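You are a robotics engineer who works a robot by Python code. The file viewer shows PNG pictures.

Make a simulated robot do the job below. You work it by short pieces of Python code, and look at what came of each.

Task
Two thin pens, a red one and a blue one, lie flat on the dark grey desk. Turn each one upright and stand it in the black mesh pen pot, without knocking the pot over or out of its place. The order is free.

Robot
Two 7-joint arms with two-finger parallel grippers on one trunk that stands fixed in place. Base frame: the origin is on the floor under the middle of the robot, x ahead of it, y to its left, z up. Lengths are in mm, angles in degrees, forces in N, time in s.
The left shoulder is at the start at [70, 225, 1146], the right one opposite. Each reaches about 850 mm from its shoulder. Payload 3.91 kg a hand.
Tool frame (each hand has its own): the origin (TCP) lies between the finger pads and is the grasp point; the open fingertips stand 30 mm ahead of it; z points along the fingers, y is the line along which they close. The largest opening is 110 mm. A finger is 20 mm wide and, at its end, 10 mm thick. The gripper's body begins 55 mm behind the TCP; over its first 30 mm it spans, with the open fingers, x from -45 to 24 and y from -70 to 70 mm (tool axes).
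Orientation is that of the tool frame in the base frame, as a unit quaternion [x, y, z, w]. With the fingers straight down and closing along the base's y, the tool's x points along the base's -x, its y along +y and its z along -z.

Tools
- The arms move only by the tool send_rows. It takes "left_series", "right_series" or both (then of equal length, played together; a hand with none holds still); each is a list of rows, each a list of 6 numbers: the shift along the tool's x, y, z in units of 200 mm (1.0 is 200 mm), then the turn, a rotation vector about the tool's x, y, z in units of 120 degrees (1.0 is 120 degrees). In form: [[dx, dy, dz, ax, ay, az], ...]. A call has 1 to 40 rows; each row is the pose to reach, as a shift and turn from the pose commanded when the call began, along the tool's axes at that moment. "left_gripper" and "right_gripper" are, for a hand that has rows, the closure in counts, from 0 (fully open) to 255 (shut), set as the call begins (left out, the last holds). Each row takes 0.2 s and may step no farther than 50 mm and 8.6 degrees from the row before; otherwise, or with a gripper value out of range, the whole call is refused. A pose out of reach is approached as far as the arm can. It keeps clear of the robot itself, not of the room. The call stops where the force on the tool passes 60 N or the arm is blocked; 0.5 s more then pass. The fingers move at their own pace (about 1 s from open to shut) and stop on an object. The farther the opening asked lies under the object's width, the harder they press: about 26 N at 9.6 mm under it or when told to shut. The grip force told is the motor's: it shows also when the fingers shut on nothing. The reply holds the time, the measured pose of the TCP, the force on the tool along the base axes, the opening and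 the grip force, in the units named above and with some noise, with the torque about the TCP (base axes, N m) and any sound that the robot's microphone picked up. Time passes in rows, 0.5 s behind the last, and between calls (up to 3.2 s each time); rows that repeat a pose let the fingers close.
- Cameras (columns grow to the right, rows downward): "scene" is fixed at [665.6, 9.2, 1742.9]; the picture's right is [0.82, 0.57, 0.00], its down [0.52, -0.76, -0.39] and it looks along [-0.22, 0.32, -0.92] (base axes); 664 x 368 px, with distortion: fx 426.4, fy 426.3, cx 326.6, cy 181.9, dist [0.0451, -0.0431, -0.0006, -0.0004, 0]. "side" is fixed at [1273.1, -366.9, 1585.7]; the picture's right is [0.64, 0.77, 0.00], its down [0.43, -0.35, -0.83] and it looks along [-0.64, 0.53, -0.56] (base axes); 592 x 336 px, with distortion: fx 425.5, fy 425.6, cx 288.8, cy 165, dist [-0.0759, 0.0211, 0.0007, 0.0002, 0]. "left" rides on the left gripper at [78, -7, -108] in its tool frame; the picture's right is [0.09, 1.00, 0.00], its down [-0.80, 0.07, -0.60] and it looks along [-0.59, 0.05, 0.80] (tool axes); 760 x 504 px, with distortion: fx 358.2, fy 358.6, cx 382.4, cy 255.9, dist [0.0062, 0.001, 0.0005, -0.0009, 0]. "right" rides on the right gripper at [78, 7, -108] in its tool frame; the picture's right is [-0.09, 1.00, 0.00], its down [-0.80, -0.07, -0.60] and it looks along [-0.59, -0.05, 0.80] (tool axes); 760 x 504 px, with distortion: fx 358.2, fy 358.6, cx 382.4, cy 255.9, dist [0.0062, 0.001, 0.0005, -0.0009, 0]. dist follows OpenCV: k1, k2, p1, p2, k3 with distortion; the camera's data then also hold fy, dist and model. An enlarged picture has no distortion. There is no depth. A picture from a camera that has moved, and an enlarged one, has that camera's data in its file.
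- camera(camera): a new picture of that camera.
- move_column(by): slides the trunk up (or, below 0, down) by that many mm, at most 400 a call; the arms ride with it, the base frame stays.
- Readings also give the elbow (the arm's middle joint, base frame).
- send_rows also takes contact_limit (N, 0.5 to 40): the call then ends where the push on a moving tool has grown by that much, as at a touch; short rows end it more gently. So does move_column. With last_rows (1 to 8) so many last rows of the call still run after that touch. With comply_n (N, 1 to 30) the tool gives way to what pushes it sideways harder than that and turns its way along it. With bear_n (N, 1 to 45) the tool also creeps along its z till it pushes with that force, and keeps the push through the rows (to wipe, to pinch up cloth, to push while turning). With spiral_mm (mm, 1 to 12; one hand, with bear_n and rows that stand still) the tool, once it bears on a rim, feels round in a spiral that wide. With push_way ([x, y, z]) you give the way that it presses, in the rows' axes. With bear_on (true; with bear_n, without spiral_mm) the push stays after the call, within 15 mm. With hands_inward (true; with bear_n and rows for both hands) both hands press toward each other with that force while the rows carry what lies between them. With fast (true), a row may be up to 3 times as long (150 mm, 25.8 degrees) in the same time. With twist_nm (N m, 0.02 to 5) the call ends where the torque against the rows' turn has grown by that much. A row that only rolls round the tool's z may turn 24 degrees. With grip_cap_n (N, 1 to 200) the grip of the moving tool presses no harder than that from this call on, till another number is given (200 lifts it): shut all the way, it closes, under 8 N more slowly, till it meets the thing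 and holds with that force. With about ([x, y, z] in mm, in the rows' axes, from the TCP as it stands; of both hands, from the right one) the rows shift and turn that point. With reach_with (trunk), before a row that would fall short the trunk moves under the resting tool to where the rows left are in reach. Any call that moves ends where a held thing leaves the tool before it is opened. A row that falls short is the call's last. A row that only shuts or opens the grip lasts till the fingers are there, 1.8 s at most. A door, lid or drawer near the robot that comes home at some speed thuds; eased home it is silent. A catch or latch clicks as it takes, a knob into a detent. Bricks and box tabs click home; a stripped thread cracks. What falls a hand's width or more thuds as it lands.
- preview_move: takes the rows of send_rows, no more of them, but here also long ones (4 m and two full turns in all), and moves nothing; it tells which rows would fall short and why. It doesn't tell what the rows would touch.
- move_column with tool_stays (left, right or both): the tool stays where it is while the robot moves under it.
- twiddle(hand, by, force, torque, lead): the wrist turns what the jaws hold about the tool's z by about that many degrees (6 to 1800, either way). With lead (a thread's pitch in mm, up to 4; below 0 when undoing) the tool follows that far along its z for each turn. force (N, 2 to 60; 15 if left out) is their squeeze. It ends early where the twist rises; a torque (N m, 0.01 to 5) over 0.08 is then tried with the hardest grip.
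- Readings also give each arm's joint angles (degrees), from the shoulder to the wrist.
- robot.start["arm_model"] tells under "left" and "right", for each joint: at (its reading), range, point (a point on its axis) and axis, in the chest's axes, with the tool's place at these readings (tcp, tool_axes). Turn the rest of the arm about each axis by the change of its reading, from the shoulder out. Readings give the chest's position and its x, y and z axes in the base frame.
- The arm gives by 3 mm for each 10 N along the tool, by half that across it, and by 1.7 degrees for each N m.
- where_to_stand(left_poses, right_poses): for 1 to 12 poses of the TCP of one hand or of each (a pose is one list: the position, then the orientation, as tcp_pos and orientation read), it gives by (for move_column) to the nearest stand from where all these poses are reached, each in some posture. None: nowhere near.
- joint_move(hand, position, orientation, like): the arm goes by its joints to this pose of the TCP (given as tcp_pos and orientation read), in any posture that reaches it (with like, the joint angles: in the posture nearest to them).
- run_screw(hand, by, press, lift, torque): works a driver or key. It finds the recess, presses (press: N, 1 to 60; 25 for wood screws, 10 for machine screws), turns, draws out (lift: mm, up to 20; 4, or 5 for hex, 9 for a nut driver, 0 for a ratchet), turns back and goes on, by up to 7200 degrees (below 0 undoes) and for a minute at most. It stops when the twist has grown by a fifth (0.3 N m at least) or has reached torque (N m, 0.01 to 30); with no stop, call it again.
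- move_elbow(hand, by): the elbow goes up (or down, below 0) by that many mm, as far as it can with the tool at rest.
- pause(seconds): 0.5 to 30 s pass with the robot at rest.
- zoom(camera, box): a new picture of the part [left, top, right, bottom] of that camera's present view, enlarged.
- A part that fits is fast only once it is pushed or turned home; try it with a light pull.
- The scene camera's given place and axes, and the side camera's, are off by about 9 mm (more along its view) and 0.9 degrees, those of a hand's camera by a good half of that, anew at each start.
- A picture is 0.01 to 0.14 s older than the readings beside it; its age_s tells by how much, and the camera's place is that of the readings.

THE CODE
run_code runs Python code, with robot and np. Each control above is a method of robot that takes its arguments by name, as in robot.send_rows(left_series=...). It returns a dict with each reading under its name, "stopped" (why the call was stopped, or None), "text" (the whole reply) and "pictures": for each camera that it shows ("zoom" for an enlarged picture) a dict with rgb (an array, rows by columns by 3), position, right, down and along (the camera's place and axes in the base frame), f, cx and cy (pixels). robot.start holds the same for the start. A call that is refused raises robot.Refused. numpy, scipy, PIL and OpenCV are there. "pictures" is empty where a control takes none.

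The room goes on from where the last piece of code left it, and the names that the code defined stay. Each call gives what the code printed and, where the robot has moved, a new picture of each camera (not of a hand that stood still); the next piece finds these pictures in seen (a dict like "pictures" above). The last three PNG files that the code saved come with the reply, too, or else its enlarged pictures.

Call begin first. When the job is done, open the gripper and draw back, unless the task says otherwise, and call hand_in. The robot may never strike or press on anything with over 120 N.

Request:
begin()

```text
The code runs in /workdir/runs/start0.
clock: 0.0
left_tcp_pos: [373.0, 485.3, 1123.4]
left_orientation: [0.0, 1.0, -0.001, -0.001]
left_force: [0.6, 0.2, -0.1]
left_ft_torque: [-0.02, 0.0, 0.03]
left_gripper_width: 109.8
left_finger_force: 0.1
left_joint angles: [3.3, 139.2, -4.0, 97.0, -82.8, 48.6, 97.0]
left_elbow: [78.5, 422.8, 1375.0]
right_tcp_pos: [375.0, 13.7, 1158.6]
right_orientation: [0.0, 1.0, -0.001, -0.001]
right_force: [-0.7, 0.8, -1.0]
right_ft_torque: [0.02, 0.02, -0.01]
right_gripper_width: 110.1
right_finger_force: 0.0
right_joint angles: [146.5, 9.9, -102.3, 95.9, -83.7, 55.0, 172.8]
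right_elbow: [238.9, -258.1, 1393.1]
trunk travel left (down, up): [-641.0, 299.0]
chest position: [3.7, 3.0, 1145.6]
chest axes: [[1.0, 0.0, -0.003], [0.0, 1.0, -0.0019], [0.003, 0.0019, 1.0]]
at 0 s; pictures: scene, right, left, side
```

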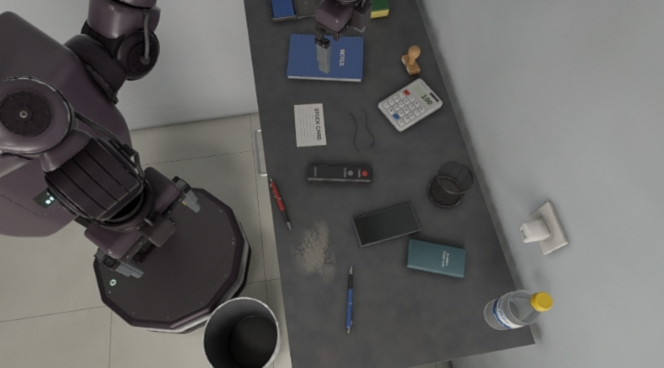

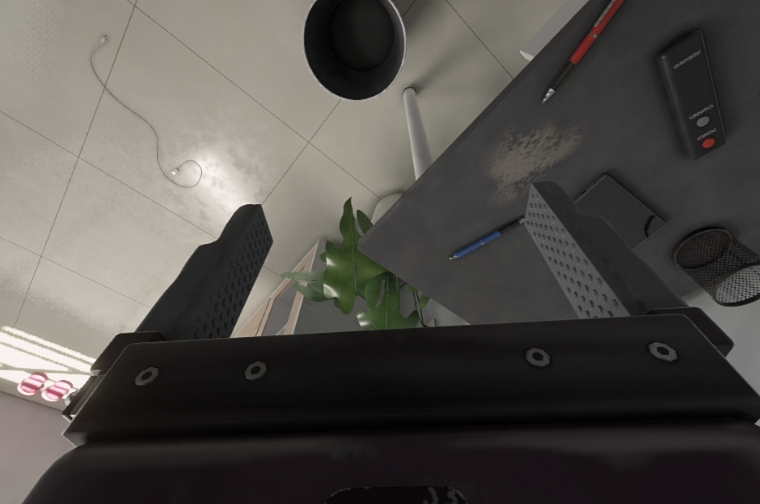

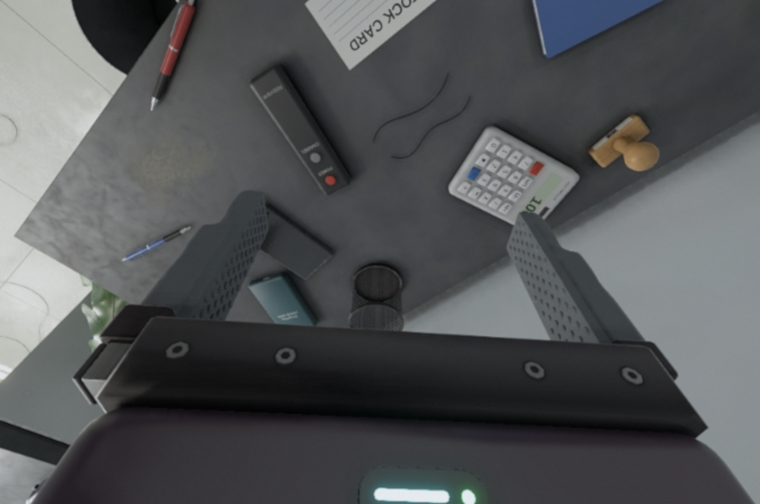

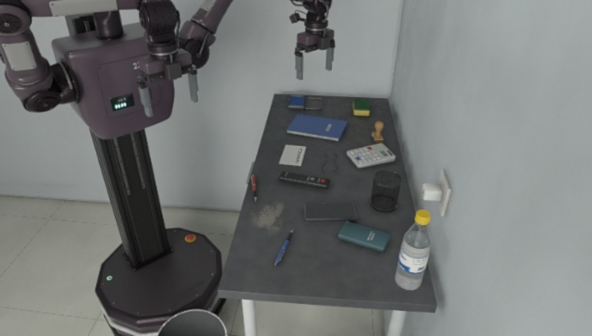

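```python
print(robot.start.keys())
for k,v in robot.start['pictures'].items():
    print(k,{a:(b if a!='rgb' else b.shape) for a,b in v.items()})
print(robot.start['arm_model'])
z1=robot.zoom(camera='scene',box=[230,160,410,350])
z2=robot.zoom(camera='scene',box=[400,140,520,230])
z3=robot.zoom(camera='side',box=[220,150,440,290])
print({a:(b if a!='rgb' else b.shape) for a,b in z1['pictures']['zoom'].items()})
```

```text
dict_keys(['stopped', 'text', 'clock', 'left_tcp_pos', 'left_orientation', 'left_force', 'left_ft_torque', 'left_gripper_width', 'left_finger_force', 'left_joint angles', 'left_elbow', 'right_tcp_pos', 'right_orientation', 'right_force', 'right_ft_torque', 'right_gripper_width', 'right_finger_force', 'right_joint angles', 'right_elbow', 'trunk travel left (down, up)', 'chest position', 'chest axes', 'pictures', 'arm_model'])
scene {'position': array([ 665.6,    9.2, 1742.9]), 'right': array([0.8245, 0.5659, 0.    ]), 'down': array([ 0.5205, -0.7582, -0.3927]), 'along': array([-0.2222,  0.3237, -0.9197]), 'f': 426.4, 'cx': 326.6, 'cy': 181.9, 'fy': 426.3, 'dist': array([ 0.0451, -0.0431, -0.0006, -0.0004,  0.    ]), 'model': 'radial', 'age_s': 0.1, 'rgb': (368, 664, 3)}
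right {'position': array([ 298.3,   20.5, 1267.4]), 'right': array([8.740e-02, 9.962e-01, 1.000e-04]), 'down': array([ 0.8022, -0.0704,  0.5928]), 'along': array([ 0.5905, -0.0518, -0.8053]), 'f': 358.2, 'cx': 382.4, 'cy': 255.9, 'fy': 358.6, 'dist': array([ 0.0062,  0.001 ,  0.0005, -0.0009,  0.    ]), 'model': 'radial', 'age_s': 0.105, 'rgb': (504, 760, 3)}
left {'position': array([ 295.3,  478. , 1231. ]), 'right': array([-8.750e-02,  9.961e-01,  5.000e-04]), 'down': array([0.8014, 0.0701, 0.594 ]), 'along': array([ 0.5916,  0.0524, -0.8045]), 'f': 358.2, 'cx': 382.4, 'cy': 255.9, 'fy': 358.6, 'dist': array([ 0.0062,  0.001 ,  0.0005, -0.0009,  0.    ]), 'model': 'radial', 'age_s': 0.086, 'rgb': (504, 760, 3)}
side {'position': array([1273.1, -366.9, 1585.7]), 'right': array([0.6388, 0.7694, 0.    ]), 'down': array([ 0.4275, -0.3549, -0.8314]), 'along': array([-0.6397,  0.5311, -0.5556]), 'f': 425.5, 'cx': 288.8, 'cy': 165.0, 'fy': 425.6, 'dist': array([-0.0759,  0.0211,  0.0007,  0.0002,  0.    ]), 'model': 'radial', 'age_s': 0.09, 'rgb': (336, 592, 3)}
{'left': {'at': [3.28, 139.15, -4.02, 97.0, -82.81, 48.61, 96.96], 'range': [[-66.0, 170.0], [-23.0, 147.0], [-147.0, 147.0], [2.0, 144.0], [-84.0, 84.0], [-115.0, 115.0], [-172.0, 172.0]], 'point': [[66.6, 152.8, 0.7], [66.6, 222.8, 0.8], [62.5, 281.6, 68.9], [72.9, 419.7, 228.0], [358.5, 425.1, 220.8], [365.5, 481.1, 171.4], [365.8, 481.3, 116.4]], 'axis': [[0.0, -1.0, -0.0019], [0.9982, -0.0001, 0.0601], [0.0455, -0.6526, -0.7563], [-0.0308, 0.7558, -0.654], [-0.0765, -0.6542, -0.7524], [-0.9926, 0.1213, -0.0045], [-0.0049, -0.0029, 1.0]], 'slides': [False, False, False, False, False, False, False], 'tcp': [366.5, 481.6, -18.6], 'tool_axes': [[-1.0, 0.0001, -0.0049], [0.0001, 1.0, 0.0029], [0.0049, 0.0029, -1.0]]},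 'right': {'at': [146.53, 9.9, -102.34, 95.87, -83.69, 54.95, 172.8], 'range': [[-66.0, 170.0], [-23.0, 147.0], [-147.0, 147.0], [2.0, 144.0], [-84.0, 84.0], [-115.0, 115.0], [-172.0, 172.0]], 'point': [[66.6, -157.2, 0.1], [66.6, -227.2, 0.0], [115.3, -242.8, 74.0], [234.2, -259.9, 247.4], [306.6, 16.5, 246.9], [367.7, 8.9, 204.1], [368.0, 9.0, 149.1]], 'axis': [[0.0, -1.0, -0.0019], [0.8358, 0.001, -0.549], [0.5408, -0.1734, 0.8231], [-0.7964, 0.2094, 0.5674], [0.5656, -0.0742, 0.8213], [0.1253, 0.9921, 0.0033], [0.005, 0.0027, -1.0]], 'slides': [False, False, False, False, False, False, False], 'tcp': [368.6, 9.4, 14.1], 'tool_axes': [[-1.0, 0.0, -0.005], [0.0, 1.0, 0.0027], [0.005, 0.0027, -1.0]]}}
{'position': array([ 665.6,    9.2, 1742.9]), 'right': array([0.8245, 0.5659, 0.    ]), 'down': array([ 0.5205, -0.7582, -0.3927]), 'along': array([-0.2222,  0.3237, -0.9197]), 'f': 834.8, 'cx': 344.7, 'cy': 42.8, 'age_s': 0.1, 'rgb': (370, 664, 3)}
at 0 s; pictures: 002_zoom.png, 003_zoom.png, 004_zoom.png
```

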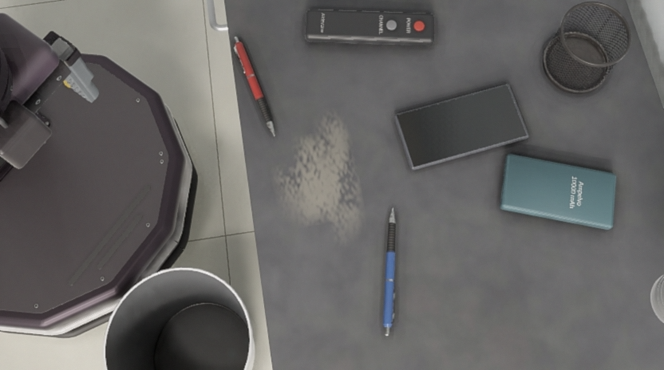

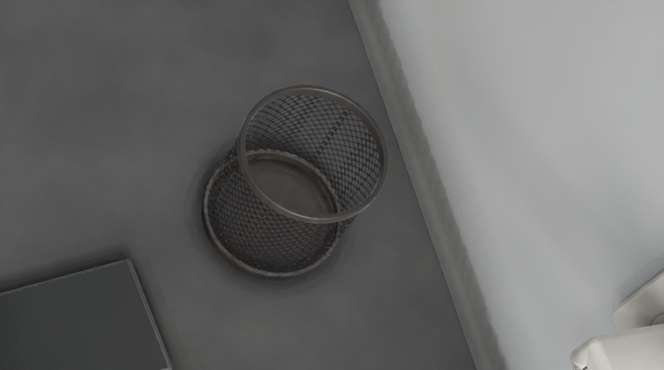

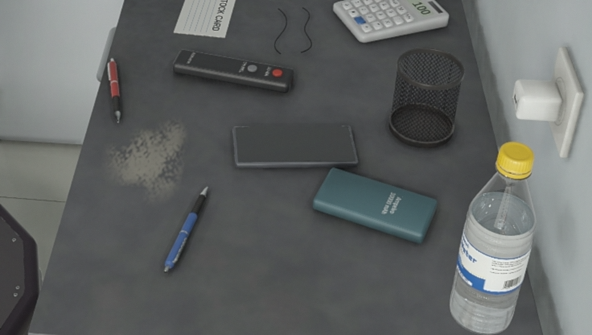

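```python
import cv2
from scipy.spatial.transform import Rotation as R
from PIL import Image, ImageDraw
def ray(p,u,v):
    f=p['f']; fy=p.get('fy',f)
    if 'dist' in p and p['dist'] is not None:
        K=np.array([[f,0,p['cx']],[0,fy,p['cy']],[0,0,1]])
        x,y=cv2.undistortPoints(np.array([[[u,v]]],float),K,np.array(p['dist'],float))[0,0]
    else:
        x=(u-p['cx'])/f;y=(v-p['cy'])/fy
    d=x*np.array(p['right'])+y*np.array(p['down'])+np.array(p['along'])
    return np.array(p['position'],float),d/np.linalg.norm(d)
def proj(p,X):
    X=np.array(X,float)-p['position']
    c=np.array([X@p['right'],X@p['down'],X@p['along']])
    f=p['f']; fy=p.get('fy',f)
    K=np.array([[f,0,p['cx']],[0,fy,p['cy']],[0,0,1]])
    d=np.array(p['dist'],float) if 'dist' in p else np.zeros(5)
    return cv2.projectPoints(c[None],np.zeros(3),np.zeros(3),K,d)[0][0,0]
def tri(*rs):
    A=np.zeros((3,3));b=np.zeros(3)
    for o,d in rs:
        M=np.eye(3)-np.outer(d,d);A+=M;b+=M@o
    X=np.linalg.solve(A,b)
    return X.round(1),[round(float(np.linalg.norm(np.cross(X-o,d))),1) for o,d in rs]
def onz(p,u,v,z):
    o,d=ray(p,u,v);return (o+d*(z-o[2])/d[2]).round(1)
P=robot.start['pictures'];Z1=z1['pictures']['zoom'];Z2=z2['pictures']['zoom'];Z3=z3['pictures']['zoom']
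print('red tip',tri(ray(Z1,274,136),ray(Z3,118,124),ray(P['left'],152,110),ray(P['right'],543,103)))
print('red back',tri(ray(Z1,236,37),ray(Z3,111,57)))
print('blue tip',tri(ray(Z1,393,207),ray(Z3,207,186),ray(P['left'],191,226)))
print('blue back',tri(ray(Z1,387,335),ray(Z3,166,271),ray(P['left'],122,261),ray(P['right'],449,259)))
print('power',tri(ray(Z1,419,26),ray(Z3,277,73),ray(P['left'],330,181),ray(P['right'],708,143)))
print('pot top',tri(ray(Z2,313,154),ray(Z3,431,67)))
print('pot bot',tri(ray(Z2,272,213),ray(Z3,421,125)))
print('desk corner',tri(ray(P['side'],220,291),ray(P['left'],16,236),ray(P['right'],358,247)))
print('desk corner2',tri(ray(P['side'],436,304),ray(P['scene'],535,343)))
print('desk far corners',onz(P['side'],274,95,850),onz(P['side'],391,99,850))
print('bottle cap',tri(ray(P['side'],423,214),ray(P['scene'],543,301)))
print('plug',tri(ray(P['side'],428,190),ray(P['scene'],528,230)))
```

```text
red tip (array([432. , 207.4, 775.1]), [6.3, 7.0, 5.2, 10.0])
red back (array([316.5, 274.3, 784.7]), [1.9, 1.9])
blue tip (array([597.1, 214. , 774.1]), [3.6, 3.1, 6.5])
blue back (array([671.1,  94.8, 777.5]), [7.2, 4.5, 4.9, 7.2])
power (array([497.9, 423.4, 794.1]), [8.4, 6.0, 4.8, 10.7])
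pot top (array([686.3, 489.3, 871.3]), [2.8, 2.8])
pot bot (array([685.5, 490.6, 779.9]), [1.6, 1.6])
desk corner (array([645.6, -55.9, 764.7]), [5.2, 3.0, 4.1])
desk corner2 (array([1005.2,  296.6,  774.9]), [3.2, 3.2])
desk far corners [-14.5 622.4 850. ] [319.3 967.7 850. ]
bottle cap (array([915.8, 305.4, 985.4]), [3.3, 3.3])
plug (array([850.6, 425.4, 954.2]), [4.1, 4.1])
at 0 s; pictures: none, as the robot has not moved
```

```python
S=dict(robot.start)
def upd(r):
    for k,v in r.items():
        if k not in('pictures',): S[k]=v
    return r
def pose(h): return np.array(S[h+'_tcp_pos'],float),R.from_quat(S[h+'_orientation'])
def mkrows(h,wps,step=30,astep=6):
    p0,R0=pose(h);rows=[];pa,Ra=p0,R0
    for pb,Rb in wps:
        pb=np.array(pb,float);Rb=Ra if Rb is None else Rb
        rv=(Ra.inv()*Rb).as_rotvec()
        n=max(1,int(np.ceil(max(np.linalg.norm(pb-pa)/step,np.degrees(np.linalg.norm(rv))/astep))))
        for i in range(1,n+1):
            p=pa+(pb-pa)*i/n;Q=Ra*R.from_rotvec(rv*i/n)
            rows.append([float(x) for x in list(R0.inv().apply(p-p0)/200)+list(np.degrees((R0.inv()*Q).as_rotvec())/120)])
        pa,Ra=pb,Rb
    return rows
def show(h):
    p,Q=pose(h);M=Q.as_matrix()
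    print(h,'pos',p,'x',M[:,0].round(3),'z',M[:,2].round(3),'F',S[h+'_force'],'w',S[h+'_gripper_width'],'gf',S[h+'_finger_force'],'J',S[h+'_joint angles'],'elb',S[h+'_elbow'],'stop',S['stopped'])
def go(h,wps,step=30,astep=6,grip=None,hold=0,**kw):
    rows=mkrows(h,wps,step,astep);rows+= [rows[-1]]*hold
    a={h+'_series':rows}
    if grip is not None:a[h+'_gripper']=int(grip)
    r=upd(robot.send_rows(**a,**kw));show(h);return r
def prev(h,wps,step=30,astep=6):
    r=robot.preview_move(**{h+'_series':mkrows(h,wps,step,astep)});print(r['text']);return r
def ori(xdir,zdir):
    z=np.array(zdir,float);z/=np.linalg.norm(z);x=np.array(xdir,float);x-=z*(x@z);x/=np.linalg.norm(x)
    return R.from_matrix(np.c_[x,np.cross(z,x),z])
prev('right',[([340,-270,1158],None)])
dR=np.array([0.866,-0.5,0]);dn=np.array([0,0,-1.])
def tilt(d,t): t=np.radians(t);return dn*np.cos(t)+d*np.sin(t)
prev('left',[([373,260,1050],ori(-dR,dn)),([370,245,900],ori(-dR,dn))])
for t in (0,20,30,45):
  for sgn in (-1,1):
    g=list([345,258,795])+list(ori(sgn*dR,tilt(dR,t)).as_quat())
    out=[]
    for az in (0,20,45,70):
        h=np.array([np.cos(np.radians(az)),np.sin(np.radians(az)),0])
        q=list([686,490,890])+list(ori(sgn*dn,tilt(h,90-t)).as_quat())
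        out.append(robot.where_to_stand(left_poses=[q]).get('by'))
    r=robot.where_to_stand(left_poses=[g])
    print(t,sgn,r.get('by'),out)
print(r)
```

```text
right hand would fall short: row 8, 9, 10 (row 8: joint 1, 5 at its end (1 is at the shoulder); short by 19.0 mm and 0.0 degrees; another posture of the arm reaches the last pose; with reach_with the robot looks for a place from which the rows are in reach)
every row is in reach
0 -1 0.0 [-100.0, -100.0, -100.0, -200.0]
0 1 0.0 [-100.0, -100.0, -100.0, -200.0]
20 -1 0.0 [-100.0, 0.0, -100.0, -200.0]
20 1 0.0 [-100.0, 0.0, -100.0, -200.0]
30 -1 0.0 [-100.0, 0.0, -100.0, -100.0]
30 1 0.0 [-100.0, 0.0, -100.0, -100.0]
45 -1 0.0 [-100.0, -100.0, -100.0, -100.0]
45 1 0.0 [-100.0, -100.0, -100.0, -100.0]
{'stopped': None, 'text': 'by: 0.0', 'by': 0.0, 'pictures': {}}
at 0 s; pictures: scene, side
```

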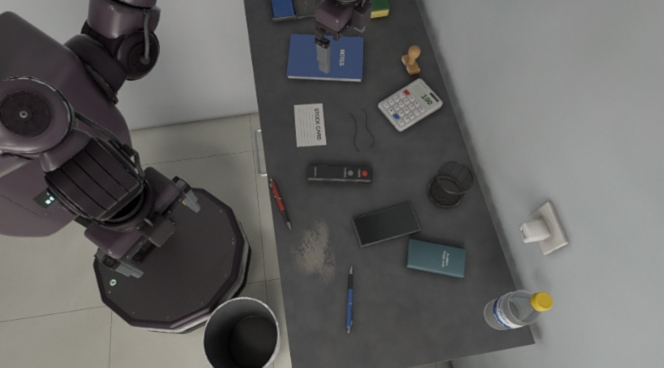

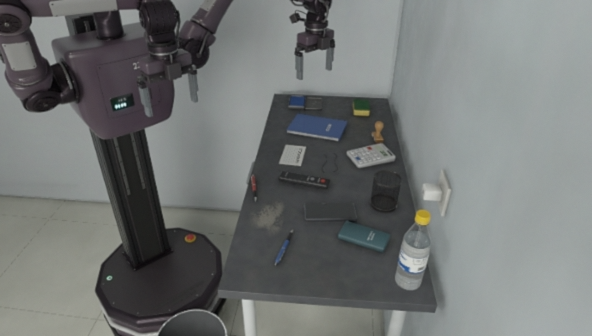

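```python
prev('right',[([380,-170,1158],None)])
go('right',[([380,-170,1158],None)])
go('left',[([373,300,1050],ori(-dR,dn)),([390,235,900],ori(-dR,dn))],hold=1)
```

```text
every row is in reach
right pos [ 384.  -170.9 1156.6] x [-1.     0.     0.002] z [-0.002 -0.002 -1.   ] F [-0.9, 0.7, 0.4] w 110.1 gf 0.0 J [163.2, 32.9, -126.4, 111.6, -83.0, 56.8, 152.0] elb [157.9, -374.6, 1392.1] stop None
left pos [391.  235.5 899.5] x [-0.864  0.504  0.001] z [ 0.001  0.004 -1.   ] F [0.1, 1.3, 0.3] w 109.8 gf 0.0 J [-39.6, 135.0, 33.1, 127.1, -57.4, 16.6, 129.6] elb [222.6, 431.8, 1307.0] stop None
at 6 s; pictures: scene, right, left, side
```

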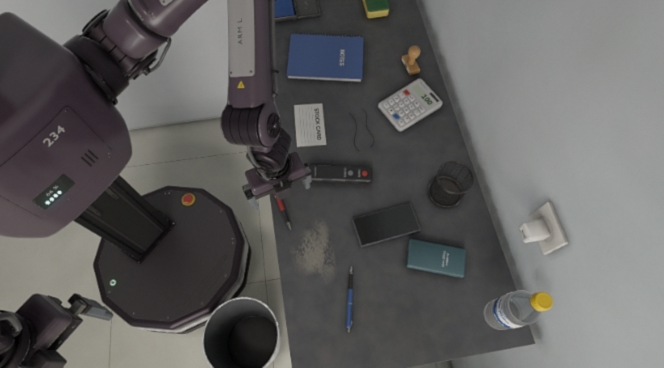

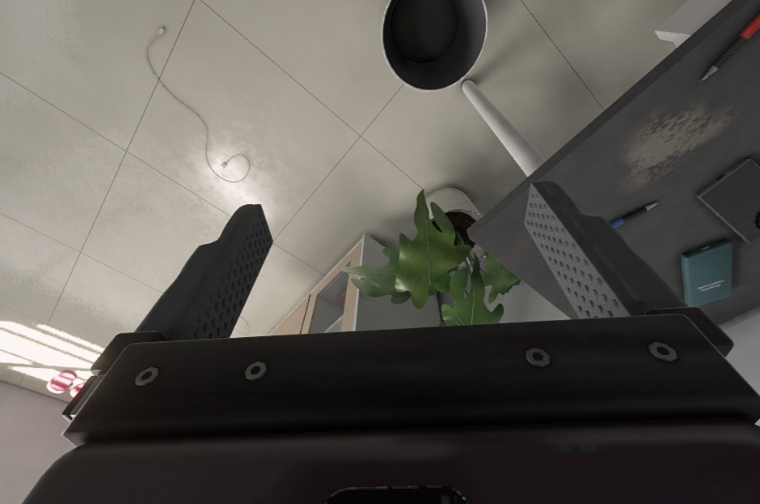

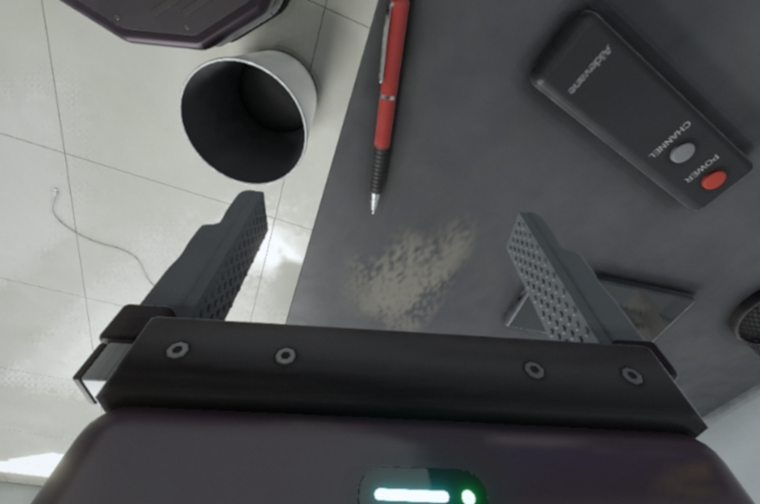

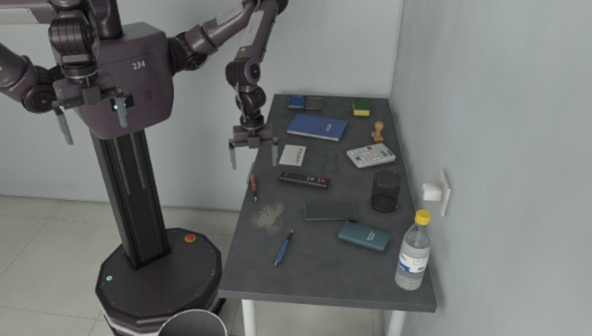

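```python
V={'0':(P['left'],(np.array(robot.start['left_tcp_pos']),R.from_quat(robot.start['left_orientation'])))}
V['A']=(seen['left'],pose('left'))
p,Q=pose('left')
for y in(-55,55):
  for x in(10,-10):
    print(x,y,proj(seen['left'],p+Q.apply([x,y,30])).round(1))
print(onz(seen['left'],373,214,776),onz(seen['left'],387,98,776))
from scipy.optimize import least_squares
AM=robot.start['arm_model']['left']
LO,HI=np.array(AM['range']).T
def fk(q,chest=None):
    chest=np.array(S['chest position']) if chest is None else np.array(chest)
    C=np.array(S['chest axes']).T
    Rm=np.eye(3);t=np.zeros(3);pts=[]
    for i in range(7):
        a=np.array(AM['axis'][i]);a/=np.linalg.norm(a);pt=np.array(AM['point'][i])
        pts.append(chest+C@(Rm@pt+t))
        Ri=R.from_rotvec(a*np.radians(q[i]-AM['at'][i])).as_matrix()
        t=t+Rm@(pt-Ri@pt);Rm=Rm@Ri
    return chest+C@(Rm@np.array(AM['tcp'])+t),R.from_matrix(C@Rm@np.array(AM['tool_axes']).T),np.array(pts)
a=fk(S['left_joint angles']);print(a[0],a[1].as_quat(),a[2].round(0),S['chest position'])
zz=robot.zoom(camera='left',box=[230,150,560,260])
```

```text
10 -55 [254.7 177.8]
-10 -55 [260.2 219.4]
10 55 [514.1 199.6]
-10 55 [500.8 238.2]
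[438.4 204.8 776. ] [369.5 247.9 776. ]
[388.28670352 232.93766189 901.88945825] [0.25974221 0.96567005 0.00354606 0.001661  ] [[  71.  152. 1147.]
 [  71.  222. 1147.]
 [ 111.  286. 1196.]
 [ 224.  427. 1306.]
 [ 367.  224. 1164.]
 [ 387.  232. 1092.]
 [ 388.  232. 1037.]] [4.1, -0.5, 1146.1]
at 6 s; pictures: 052_zoom.png
```

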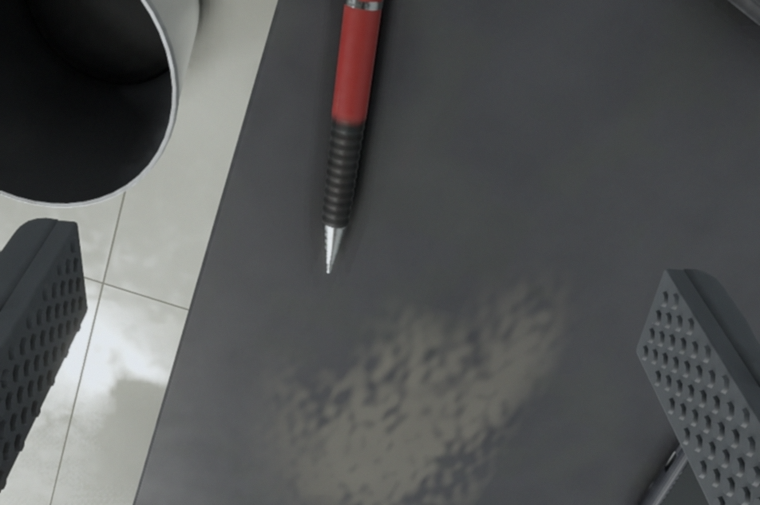

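```python
def snap(n):
    r=robot.camera(camera='left');V[n]=(r['pictures']['left'],pose('left'));Image.fromarray(V[n][0]['rgb']).save(f'v{n}.png')
def az(a): return np.array([np.cos(np.radians(a)),np.sin(np.radians(a)),0])
prev('left',[([330,265,900],ori(-dR,dn)),([400,230,980],ori(-az(-15),dn)),([600,150,930],ori(-az(0),dn)),([580,300,1000],ori(-az(20),dn)),([630,440,980],ori(-az(40),dn))])
go('left',[([330,265,900],ori(-dR,dn))],hold=2);snap('B')
go('left',[([400,230,980],ori(-az(-15),dn)),([600,150,930],ori(-az(0),dn))],hold=2);snap('C')
go('left',[([580,300,1000],ori(-az(20),dn)),([630,440,980],ori(-az(40),dn))],hold=2);snap('D')
```

```text
left hand would fall short: row 13, 14, 15, 16, 17, 18, 19, 24, 25, 26 (row 13: joint 1, 2 at its end (1 is at the shoulder); short by 24.0 mm and 2.0 degrees; another posture of the arm reaches the last pose; with reach_with the robot looks for a place from which the rows are in reach)
left pos [327.8 263.8 898.7] x [-0.869  0.495 -0.001] z [ 0.002  0.001 -1.   ] F [0.6, 0.0, 0.5] w 109.8 gf 0.1 J [-28.9, 122.8, 24.7, 139.0, -62.9, 11.9, 127.4] elb [170.1, 472.4, 1285.5] stop None
left pos [527.3 180.8 951.9] x [-0.995  0.1   -0.   ] z [-0.    -0.002 -1.   ] F [0.8, -0.2, 1.0] w 109.8 gf 0.0 J [-65.9, 146.5, 68.0, 90.1, -81.6, 19.8, 138.5] elb [313.3, 375.8, 1245.0] stop None
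left pos [598.5 365.5 988.1] x [-0.872 -0.489  0.001] z [ 0.001 -0.004 -1.   ] F [-0.6, 0.4, 0.3] w 109.8 gf 0.1 J [-60.7, 146.3, 48.9, 58.0, -82.9, 32.8, 137.0] elb [301.8, 377.7, 1259.4] stop None
at 13 s; pictures: scene, left, side, vB.png, vC.png, vD.png
```

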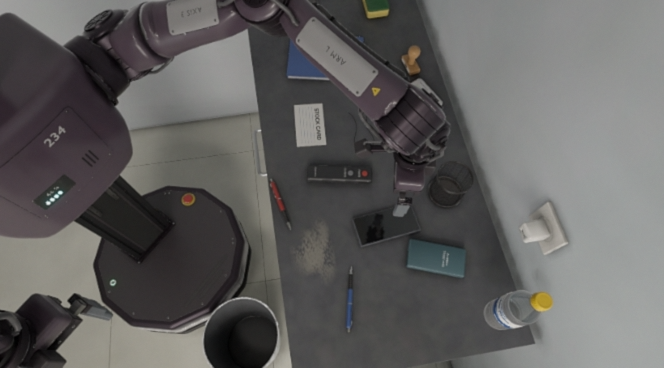

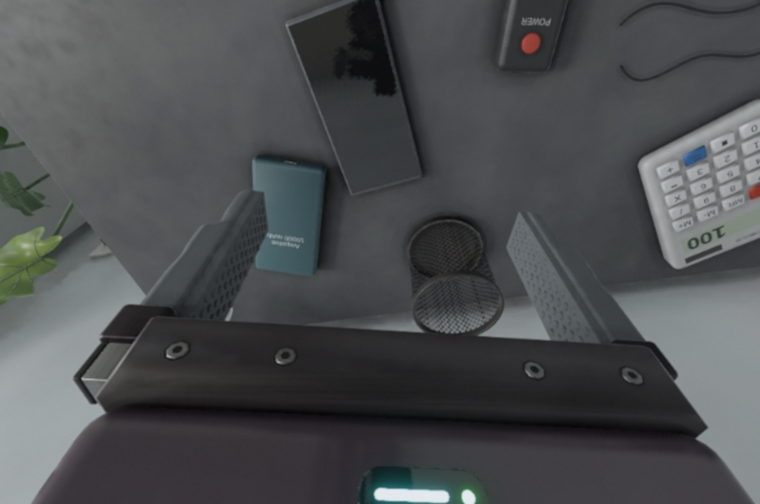

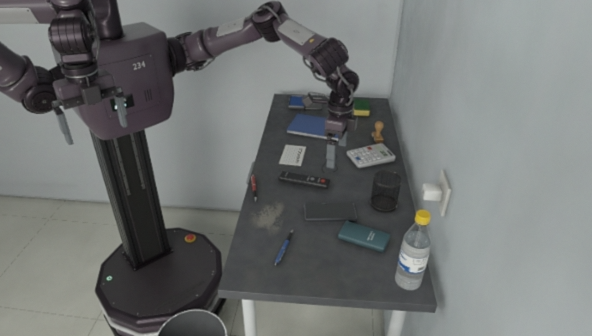

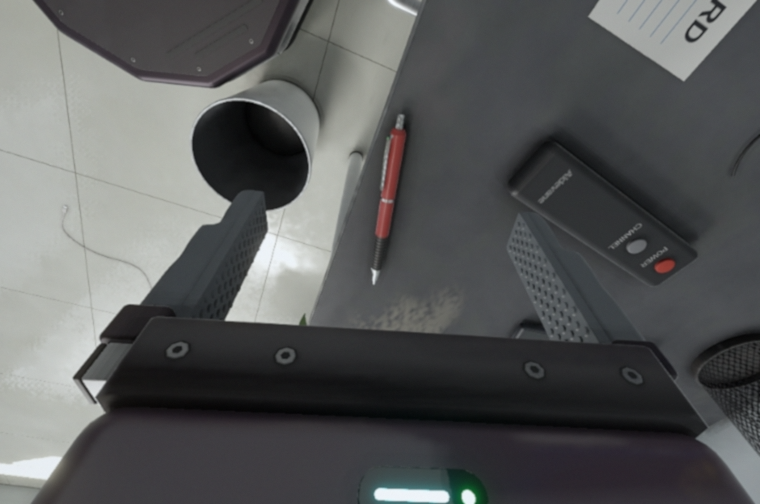

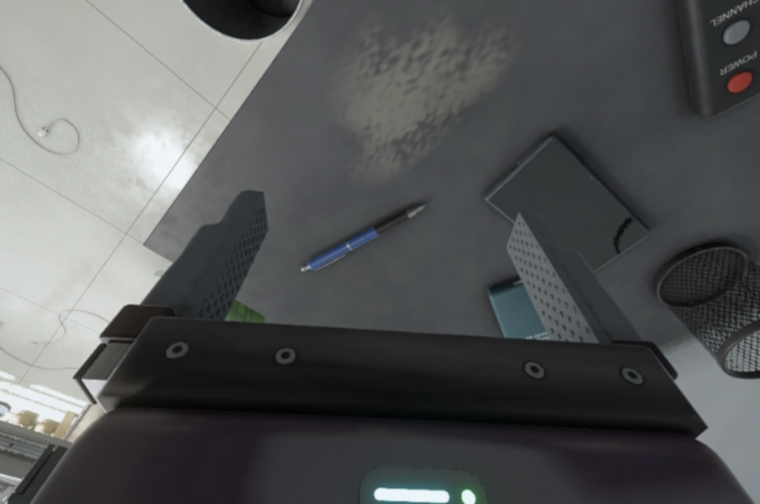

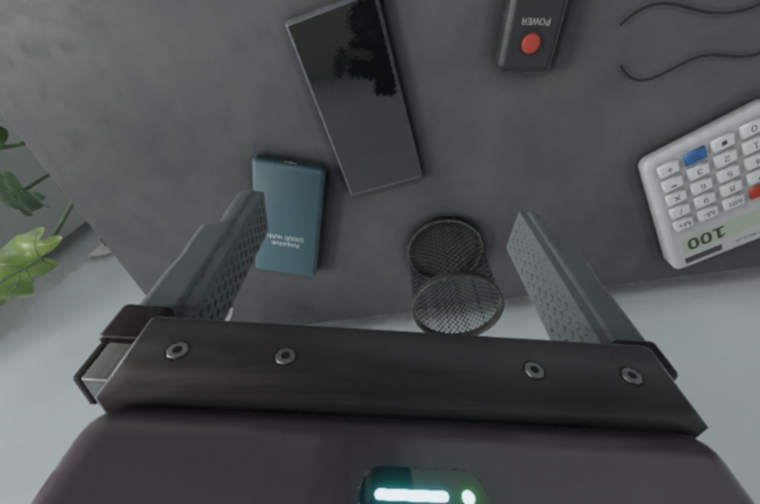

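```python
obs={
'power':{'0':(330,181),'A':(713.5,180),'B':(664.5,266.5),'C':(739.5,82),'D':(531,43)},
'chan':{'0':(315,157.5),'A':(682,153),'B':(636.5,246.5),'C':(736,33)},
'rtip':{'0':(152,110),'A':(372.5,214),'B':(373.5,285)},
'rband':{'A':(387,98),'B':(386,201)},
'btip':{'0':(191,226),'C':(427,204)},
'bback':{'0':(122,261),'C':(301,269.5)},
'corner':{'0':(16,236),'C':(144,244)},
'calcblue':{'0':(473.5,174),'D':(695,156)},
'phoneA':{'C':(485,198),'D':(286,23),'A':(505,325)},
'phoneB':{'C':(650,231),'D':(422,176),'0':(333,253)},
}
p,Q=V['A'][1];c=V['A'][0]
c0=Q.inv().apply(c['position']-p);Rc0=Q.inv()*R.from_matrix(np.c_[c['right'],c['down'],c['along']])
print(c0)
def fix(pic,x):
    q=dict(pic);M=R.from_matrix(np.c_[pic['right'],pic['down'],pic['along']])
    q['position']=np.array(pic['position'])+(M*Rc0.inv()).apply(x[:3])
    M=(M*R.from_rotvec(np.radians(x[3:6]))).as_matrix()
    q['right'],q['down'],q['along']=M.T
    return q
names=list(obs)
X0=np.array([tri(*[ray(V[k][0],*uv) for k,uv in obs[n].items()])[0] for n in names])
fing=[((1,-55),(263,192)),((-1,-55),(268,229)),((1,55),(520,212)),((-1,55),(507,247))]
def res(x):
    out=[];F={k:fix(V[k][0],x) for k in V}
    for i,n in enumerate(names):
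        for k,uv in obs[n].items(): out+=list((proj(F[k],x[7+3*i:10+3*i])-uv)/1.5)
    p,Q=V['A'][1]
    for (a,y),uv in fing: out+=list((proj(F['A'],p+Q.apply([a*x[6],y,30]))-uv)/1.5)
    out+=list(x[:3]/4)+list(x[3:6]/0.5)+[(x[6]-10)/1]
    return np.array(out)
sol=least_squares(res,np.r_[np.zeros(6),10,X0.ravel()],diff_step=None,x_scale=1.0)
cal=sol.x[:6];print(sol.x[:7].round(2),np.sqrt(np.mean(sol.fun**2)))
for i,n in enumerate(names):print(n,sol.x[7+3*i:10+3*i].round(1),X0[i])
F={k:fix(V[k][0],cal) for k in V}
print('rback',onz(F['B'],401.5,114,776))
print('pot top',tri(ray(F['D'],458,305),ray(Z2,313,154),ray(Z3,431,67)))
print('pot bot',tri(ray(F['D'],446,247),ray(F['C'],704,274),ray(F['0'],378,283)))
zz=robot.zoom(camera='left',box=[370,200,560,345])
```

```text
[  77.20370161   -7.75374694 -108.35016321]
[ 3.71 -3.31  1.44  0.25 -0.04 -0.3   9.35] 0.406712344663204
power [497.7 421.7 785.7] [502.9 424.6 789.5]
chan [469.6 403.3 784.6] [475.7 405.6 786.7]
rtip [433.4 203.5 771.4] [439.6 204.9 771. ]
rband [363.8 246.8 773.2] [369.7 247.9 775.3]
btip [598.1 214.5 771.8] [603.6 217.9 772.2]
bback [673.   91.4 771.8] [678.9  94.  772.3]
corner [649.6 -66.2 758.9] [656.2 -66.3 756.2]
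calcblue [472.7 611.1 780.8] [476.9 614.2 787.9]
phoneA [591.4 265.  773.8] [594.2 268.1 778.9]
phoneB [629.2 426.4 769.7] [633.  430.2 773.8]
rback [312.3 280.5 776. ]
pot top (array([682.5, 496. , 863.4]), [3.2, 5.1, 3.9])
pot bot (array([679.9, 500.7, 771.8]), [1.6, 0.7, 1.8])
at 13 s; pictures: 061_zoom.png
```

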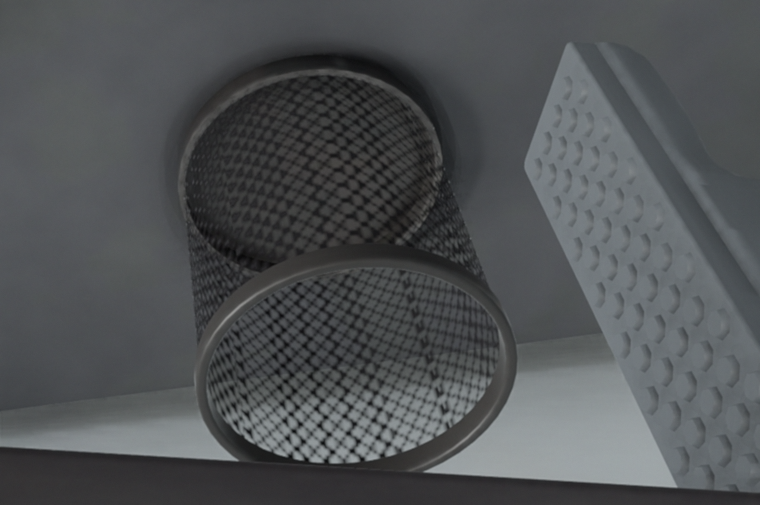

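```python
ZD=fix(zz['pictures']['zoom'],cal)
topo=[(195,380),(205,335),(250,282),(300,256),(360,244),(430,256),(485,291),(517,360),(498,417),(450,458),(215,437)]
boto=[(178,180),(195,128),(250,76),(330,55),(390,70),(432,110),(447,160)]
def circ(pts,z):
    W=np.array([onz(ZD,u,v,z)[:2] for u,v in pts]);s=least_squares(lambda x:np.linalg.norm(W-x[:2],axis=1)-x[2],np.r_[W.mean(0),40]);return s.x.round(1),np.abs(s.fun).max().round(1)
for z in(855,860,865,870):print('top',z,circ(topo,z))
for z in(766,770,774):print('bot',z,circ(boto,z))
print('wall foot',onz(F['D'],300,323,766),onz(F['D'],640,280,766))
def ik(p,Q,q0,chest=None,w=0.02):
    def r(q):
        a,B,_=fk(q,chest);return np.r_[(a-p),np.degrees((B.inv()*Q).as_rotvec())*3,w*(q-q0)*0.1]
    s=least_squares(r,np.clip(q0,LO+3.1,HI-3.1),bounds=(LO+3,HI-3),max_nfev=60)
    return s.x,np.linalg.norm(s.fun[:6])
import time
rng=np.random.default_rng(0)
def allik(p,Q,chest,n=16):
    out=[]
    for i in range(n):
        q,e=ik(np.array(p,float),Q,rng.uniform(LO,HI),chest)
        if e<1: out.append((np.minimum(q-LO,HI-q).min().round(0),q.round(0),fk(q,chest)[2][3].round(0)))
    out.sort(key=lambda a:-a[0]);return out
t0=time.time()
ch=[4,0,1046]
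dR=np.array([433.4-312.3,203.5-280.5,0]);dR/=np.linalg.norm(dR)
dB=np.array([598.1-673,214.5-91.4,0]);dB/=np.linalg.norm(dB)
for nm,p,Q in [('red',[335,266,790],ori(-dR,tilt(dR,25))),('pot25',[680,498,890],ori(-dn,tilt(az(20),65))),('blue0',[660,112,790],ori(-dB,dn)),('pot0',[680,498,890],ori(-dn,tilt(az(10),90)))]:
    print(nm)
    for o in allik(p,Q,ch)[:5]:print('  ',*o)
print(time.time()-t0)
```

```text
top 855 (array([687.3, 505.2,  43.1]), np.float64(1.8))
top 860 (array([684.1, 501.3,  42.2]), np.float64(1.7))
top 865 (array([680.9, 497.3,  41.3]), np.float64(1.7))
top 870 (array([677.7, 493.4,  40.4]), np.float64(1.7))
bot 766 (array([684.5, 503.9,  42.5]), np.float64(0.6))
bot 770 (array([682.7, 501.7,  42. ]), np.float64(0.6))
bot 774 (array([680.8, 499.4,  41.5]), np.float64(0.6))
wall foot [884.3 424.4 766. ] [586.4 720.8 766. ]
red
pot25
   56.0 [  31.   59.  -17.   87.  -28.  -40. -105.] [170. 477. 920.]
   56.0 [  28.   52.   -8.   87.  -28.  -43. -114.] [174. 459. 892.]
   47.0 [  92.   73. -100.   87.  -22.  -30.  -73.] [ 176.  504. 1047.]
   20.0 [ 39.  -2.  37.  88.   4. -56. 152.] [271. 223. 822.]
   20.0 [-46. 125.  17.  88. -11. -24. -44.] [ 212.  464. 1156.]
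blue0
   10.0 [  99.   -6. -137.   29.  -72.   46. -110.] [ 366.  178. 1079.]
   9.0 [ 100.   -6. -138.   31.  -70.   47. -108.] [ 366.  181. 1083.]
   8.0 [ 101.   -5. -139.   32.  -69.   47. -107.] [ 366.  182. 1086.]
   7.0 [ 96. -13. 137.  21.  77.  45.  20.] [ 366.  169. 1064.]
   6.0 [ 96. -12. 137.  19.  78.  45.  22.] [ 367.  173. 1060.]
pot0
   59.0 [ 52.  74. -73.  85.  23. -18. -98.] [154. 506. 989.]
   48.0 [  15.   56.  -13.   86.    6.  -12. -124.] [133. 468. 884.]
   33.0 [  85.   74. -114.   84.   29.  -21.  -89.] [ 171.  506. 1030.]
   23.0 [  92.   73. -124.   84.   30.  -22.  -86.] [ 176.  504. 1040.]
   12.0 [107.  -3. 135.  86.   7. -65.  37.] [ 362.  222. 1122.]
8.129532098770142
at 13 s; pictures: none, as the robot has not moved
```

```python
t0=time.time()
for cz in (1146,1246):
  for t in (0,15,25):
    print('red',cz,t)
    for o in allik([335,266,790],ori(-dR,tilt(dR,t)),[4,0,cz],10)[:2]:print('  ',*o)
for cz in (946,1046,1096):
  for t in (0,10):
    print('blue',cz,t)
    for o in allik([660,112,795],ori(-dB,tilt(dB,t)),[4,0,cz],12)[:3]:print('  ',*o)
print(time.time()-t0)
```

```text
red 1146 0
   13.0 [ 110.   65. -134.  128.  -64.   -9.  115.] [ 207.  489. 1180.]
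   10.0 [  86.   70. -106.  127.  -74.  -13.  112.] [ 189.  499. 1133.]
red 1146 15
   11.0 [ 24.  85. -48. 133. -60. -22.  96.] [ 101.  520. 1113.]
   11.0 [ 19.  84. -42. 133. -61. -22.  96.] [  99.  520. 1109.]
red 1146 25
   10.0 [-33.  53.  18. 134. -70. -30.  72.] [ -9. 467. 990.]
   8.0 [  77.   95. -110.  136.  -38.  -21.   84.] [  61.  523. 1142.]
red 1246 0
   13.0 [ -15.   16.  -14.  113.   68. -102.  -82.] [ 16. 300. 961.]
   12.0 [ -14.   17.  -16.  113.   71. -103.  -83.] [ 20. 306. 962.]
red 1246 15
   24.0 [  6.  74. -44. 120. -46. -30.  78.] [  95.  507. 1151.]
   11.0 [  87.   73. -136.  121.  -30.  -24.   90.] [ 173.  505. 1228.]
red 1246 25
   24.0 [-32.  28.  14. 119. -60. -42.  37.] [ -52.  370. 1015.]
   22.0 [ 28.  83. -79. 122. -19. -24.  71.] [ 101.  518. 1199.]
blue 946 0
blue 946 10
blue 1046 0
   9.0 [ 100.   -6. -138.   30.  -71.   47. -109.] [ 366.  179. 1084.]
   8.0 [ 101.   -5. -139.   33.  -69.   48. -107.] [ 365.  182. 1090.]
   7.0 [  97.   -8. -135.   22.  -77.   45. -116.] [ 365.  168. 1069.]
blue 1046 10
   4.0 [  60.   -8.  -15.   45.    5. -111.  131.] [336. 176. 912.]
   3.0 [  60.   -9.   -6.   43.  -19. -112.  150.] [338. 173. 917.]
   3.0 [  81.   -7.   -2.    6.  -63.  -97. -169.] [ 368.  187. 1019.]
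blue 1096 0
   13.0 [  57.  -10.  -17.   40.   52. -102.   88.] [328. 163. 954.]
   12.0 [  52.   -9.    0.   50.  -24. -103.  151.] [315. 178. 928.]
   12.0 [  51.   -8.  -10.   52.   11. -103.  123.] [312. 177. 923.]
blue 1096 10
   10.0 [  58.   -8.   -8.   39.  -19. -105.  151.] [333. 177. 957.]
   10.0 [  57.   -8.  -13.   41.   -3. -105.  137.] [330. 176. 952.]
   10.0 [  59.   -9.  -20.   37.   25. -105.  114.] [333. 168. 960.]
12.95383071899414
at 13 s; pictures: none, as the robot has not moved
```

```python
def safe(h,wps,step=30,astep=6,**kw):
    r=prev(h,wps,step,astep)
    if 'every row is in reach' in r['text']: return go(h,wps,step,astep,**kw)
    print('NOT MOVED')
safe('left',[([420,340,960],ori(-az(-10),dn))])
upd(robot.move_column(by=100));show('left')
upd(robot.move_elbow(hand='left',by=-120));show('left')
rtip=np.array([433.4,203.5,772]);rback=np.array([312.3,280.5,772])
print(S['chest position'])
QR=ori(-dR,tilt(dR,15))
gR=rback+dR*35
tcpR=gR-QR.apply([0,0,26])
print(tcpR)
prev('left',[(tcpR+[0,0,80],QR),(tcpR,QR)])
```

```text
every row is in reach
left pos [423.5 337.7 955.3] x [-0.986  0.169 -0.008] z [ 0.008 -0.003 -1.   ] F [-0.3, -0.2, 0.4] w 109.8 gf 0.1 J [-28.5, 123.3, 27.5, 115.3, -71.5, 23.1, 125.6] elb [167.0, 474.0, 1292.0] stop None
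left pos [ 424.8  337.7 1054.6] x [-0.986  0.167 -0.006] z [ 0.006 -0.002 -1.   ] F [-0.4, -0.3, -0.1] w 109.8 gf 0.0 J [-28.4, 123.4, 27.2, 115.4, -71.3, 23.2, 125.8] elb [167.7, 468.0, 1388.9] stop None
left pos [ 424.5  338.  1055.1] x [-0.986  0.167 -0.006] z [ 0.006 -0.004 -1.   ] F [0.5, 0.2, 0.0] w 109.8 gf 0.0 J [-42.1, 115.1, 46.8, 113.6, -83.6, 17.1, 122.8] elb [173.8, 491.6, 1340.4] stop None
[4.2, 0.9, 1246.4]
[336.15658143 265.33107539 797.11407148]
every row is in reach
at 17 s; pictures: scene, right, left, side
```

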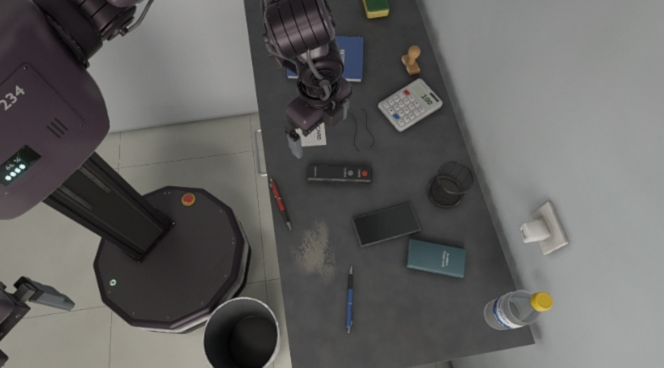

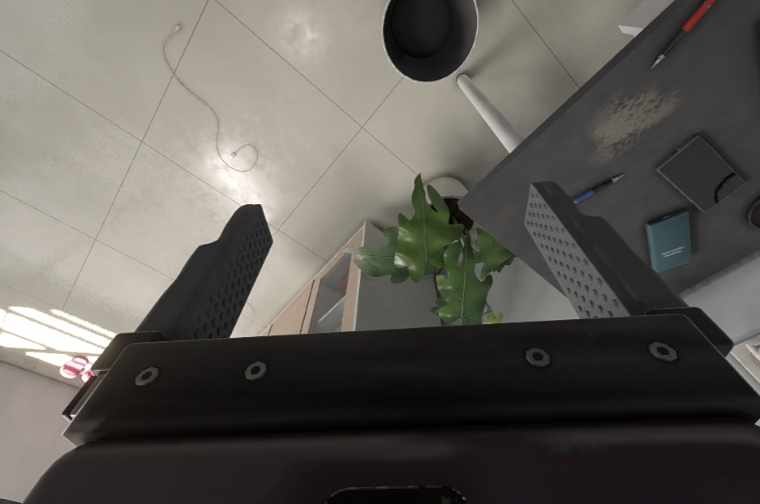

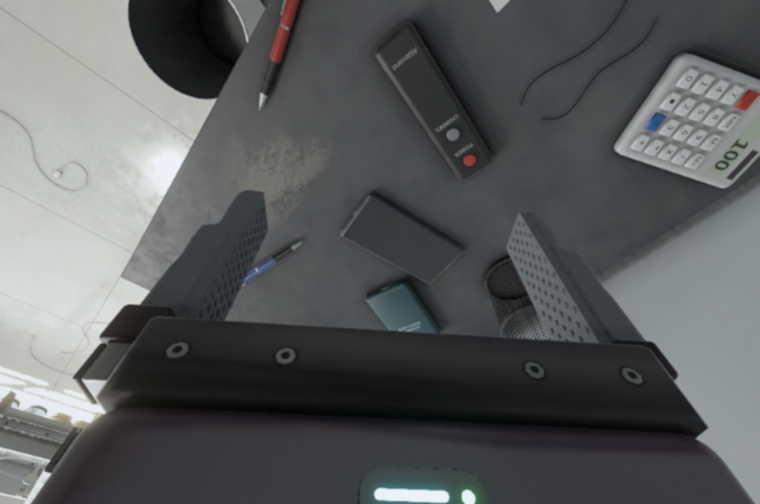

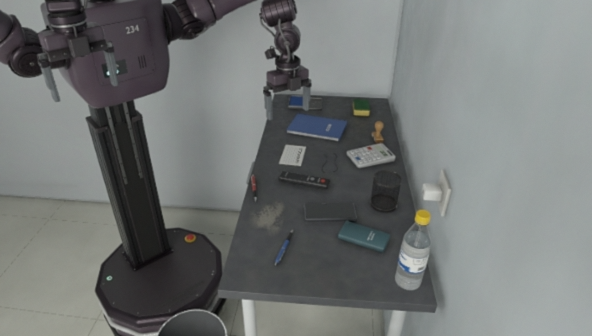

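```python
safe('left',[(tcpR+[0,0,100],QR),(tcpR+[0,0,45],QR)],step=22,grip=172,hold=3)
snap('E');F['E']=fix(V['E'][0],cal)
zz=robot.zoom(camera='left',box=[270,80,500,330])
print(proj(F['E'],rtip),proj(F['E'],rback),proj(F['E'],gR))
Image.fromarray(zz['pictures']['zoom']['rgb']).save('z.png')
```

```text
every row is in reach
left pos [337.9 267.6 843.9] x [-0.814  0.522 -0.254] z [ 0.214 -0.137 -0.967] F [-0.1, -0.2, 0.0] w 35.9 gf 0.0 J [-58.9, 112.9, 16.1, 129.5, -31.2, -20.0, 100.4] elb [185.5, 497.9, 1293.0] stop None
[373.22766715 283.28470673] [393.62646871  97.78143284] [386.39987572 163.69182667]
at 21 s; pictures: scene, left, side, vE.png, z.png
```

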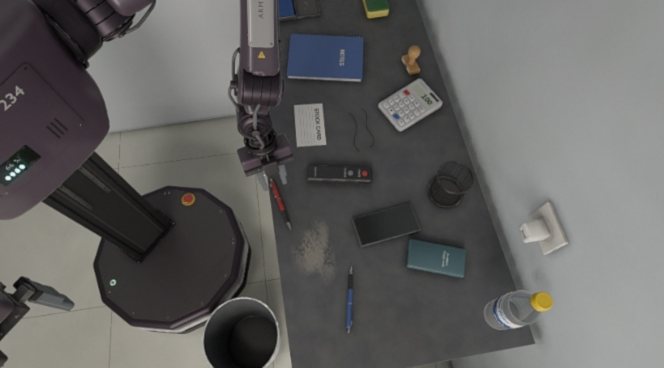

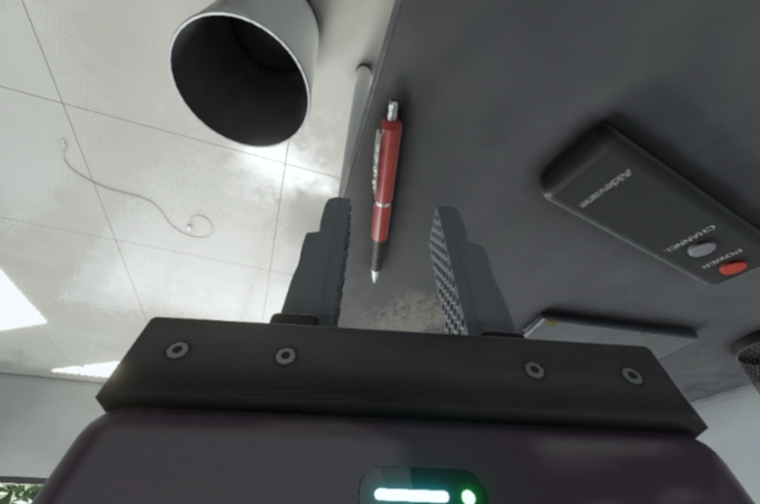

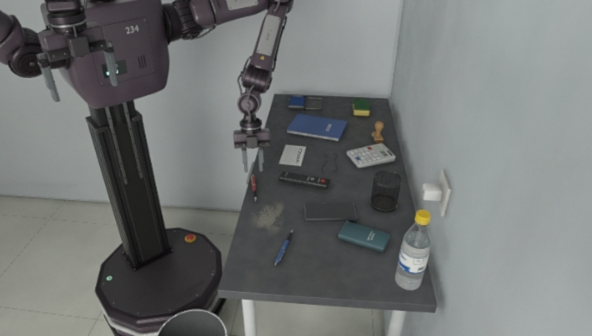

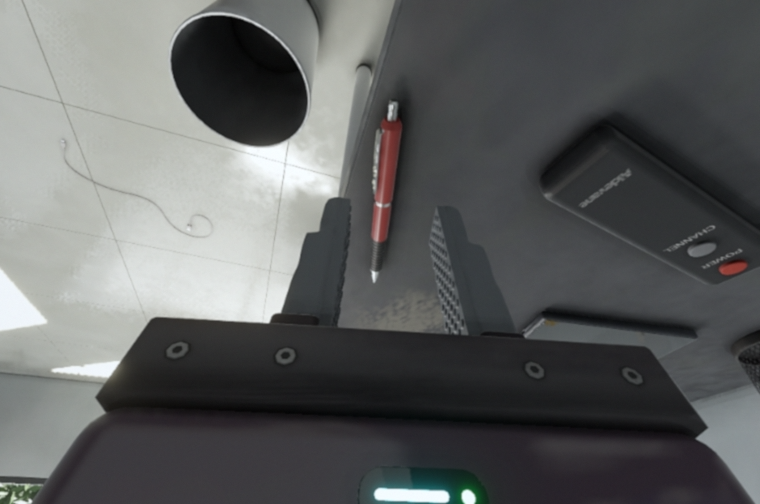

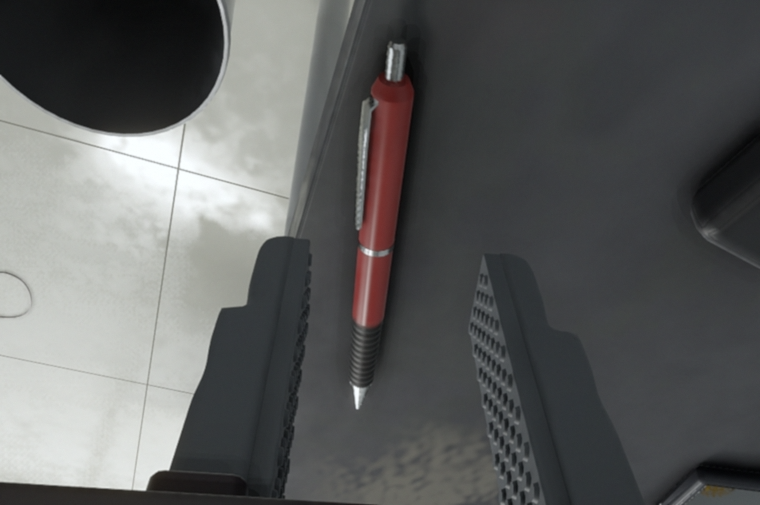

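```python
go('left',[(tcpR+[0,0,14],QR)],step=12,hold=3)
go('left',[(tcpR+[0,0,-6],QR)],step=1.5,contact_limit=3)
print(S['text'])
```

```text
left pos [334.9 264.8 810.1] x [-0.815  0.517 -0.262] z [ 0.225 -0.135 -0.965] F [0.6, -0.3, -0.3] w 35.9 gf 0.0 J [-66.0, 122.8, 13.0, 125.8, -18.7, -21.8, 102.7] elb [230.7, 475.1, 1293.7] stop None
left pos [334.4 263.5 801.8] x [-0.815  0.517 -0.262] z [ 0.225 -0.135 -0.965] F [0.3, -0.1, 1.2] w 36.3 gf 0.3 J [-66.6, 133.8, 6.6, 124.5, -8.9, -21.5, 108.1] elb [268.7, 441.0, 1311.5] stop stopped in row 8 (left hand): the force on the tool changed by as much as was asked; the commanded pose now lies on the row's line, as far along as the tool got
clock: 24.5
left_tcp_pos: [334.4, 263.5, 801.8]
left_orientation: [0.276, 0.952, -0.034, 0.128]
left_force: [0.3, -0.1, 1.2]
left_ft_torque: [0.03, -0.01, 0.03]
left_gripper_width: 36.3
left_finger_force: 0.3
left_joint angles: [-66.6, 133.8, 6.6, 124.5, -8.9, -21.5, 108.1]
left_elbow: [268.7, 441.0, 1311.5]
right_tcp_pos: [382.6, -172.2, 1256.1]
right_orientation: [0.0, 1.0, -0.001, -0.001]
right_force: [0.5, 0.2, 0.2]
right_ft_torque: [0.02, 0.0, 0.02]
right_gripper_width: 110.1
right_finger_force: 0.0
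right_joint angles: [163.8, 32.9, -127.1, 112.3, -81.9, 57.0, 152.7]
right_elbow: [150.1, -373.3, 1496.8]
left joints allow a turn about the tool's z of: [280.0, -60.0]
trunk travel left (down, up): [-742.0, 198.0]
chest position: [3.7, 0.6, 1247.0]
chest axes: [[1.0, 0.0, -0.003], [0.0, 1.0, -0.0008], [0.003, 0.0008, 1.0]]
stopped in row 8 (left hand): the force on the tool changed by as much as was asked; the commanded pose now lies on the row's line, as far along as the tool got
at 24 s; pictures: scene, left, side
```

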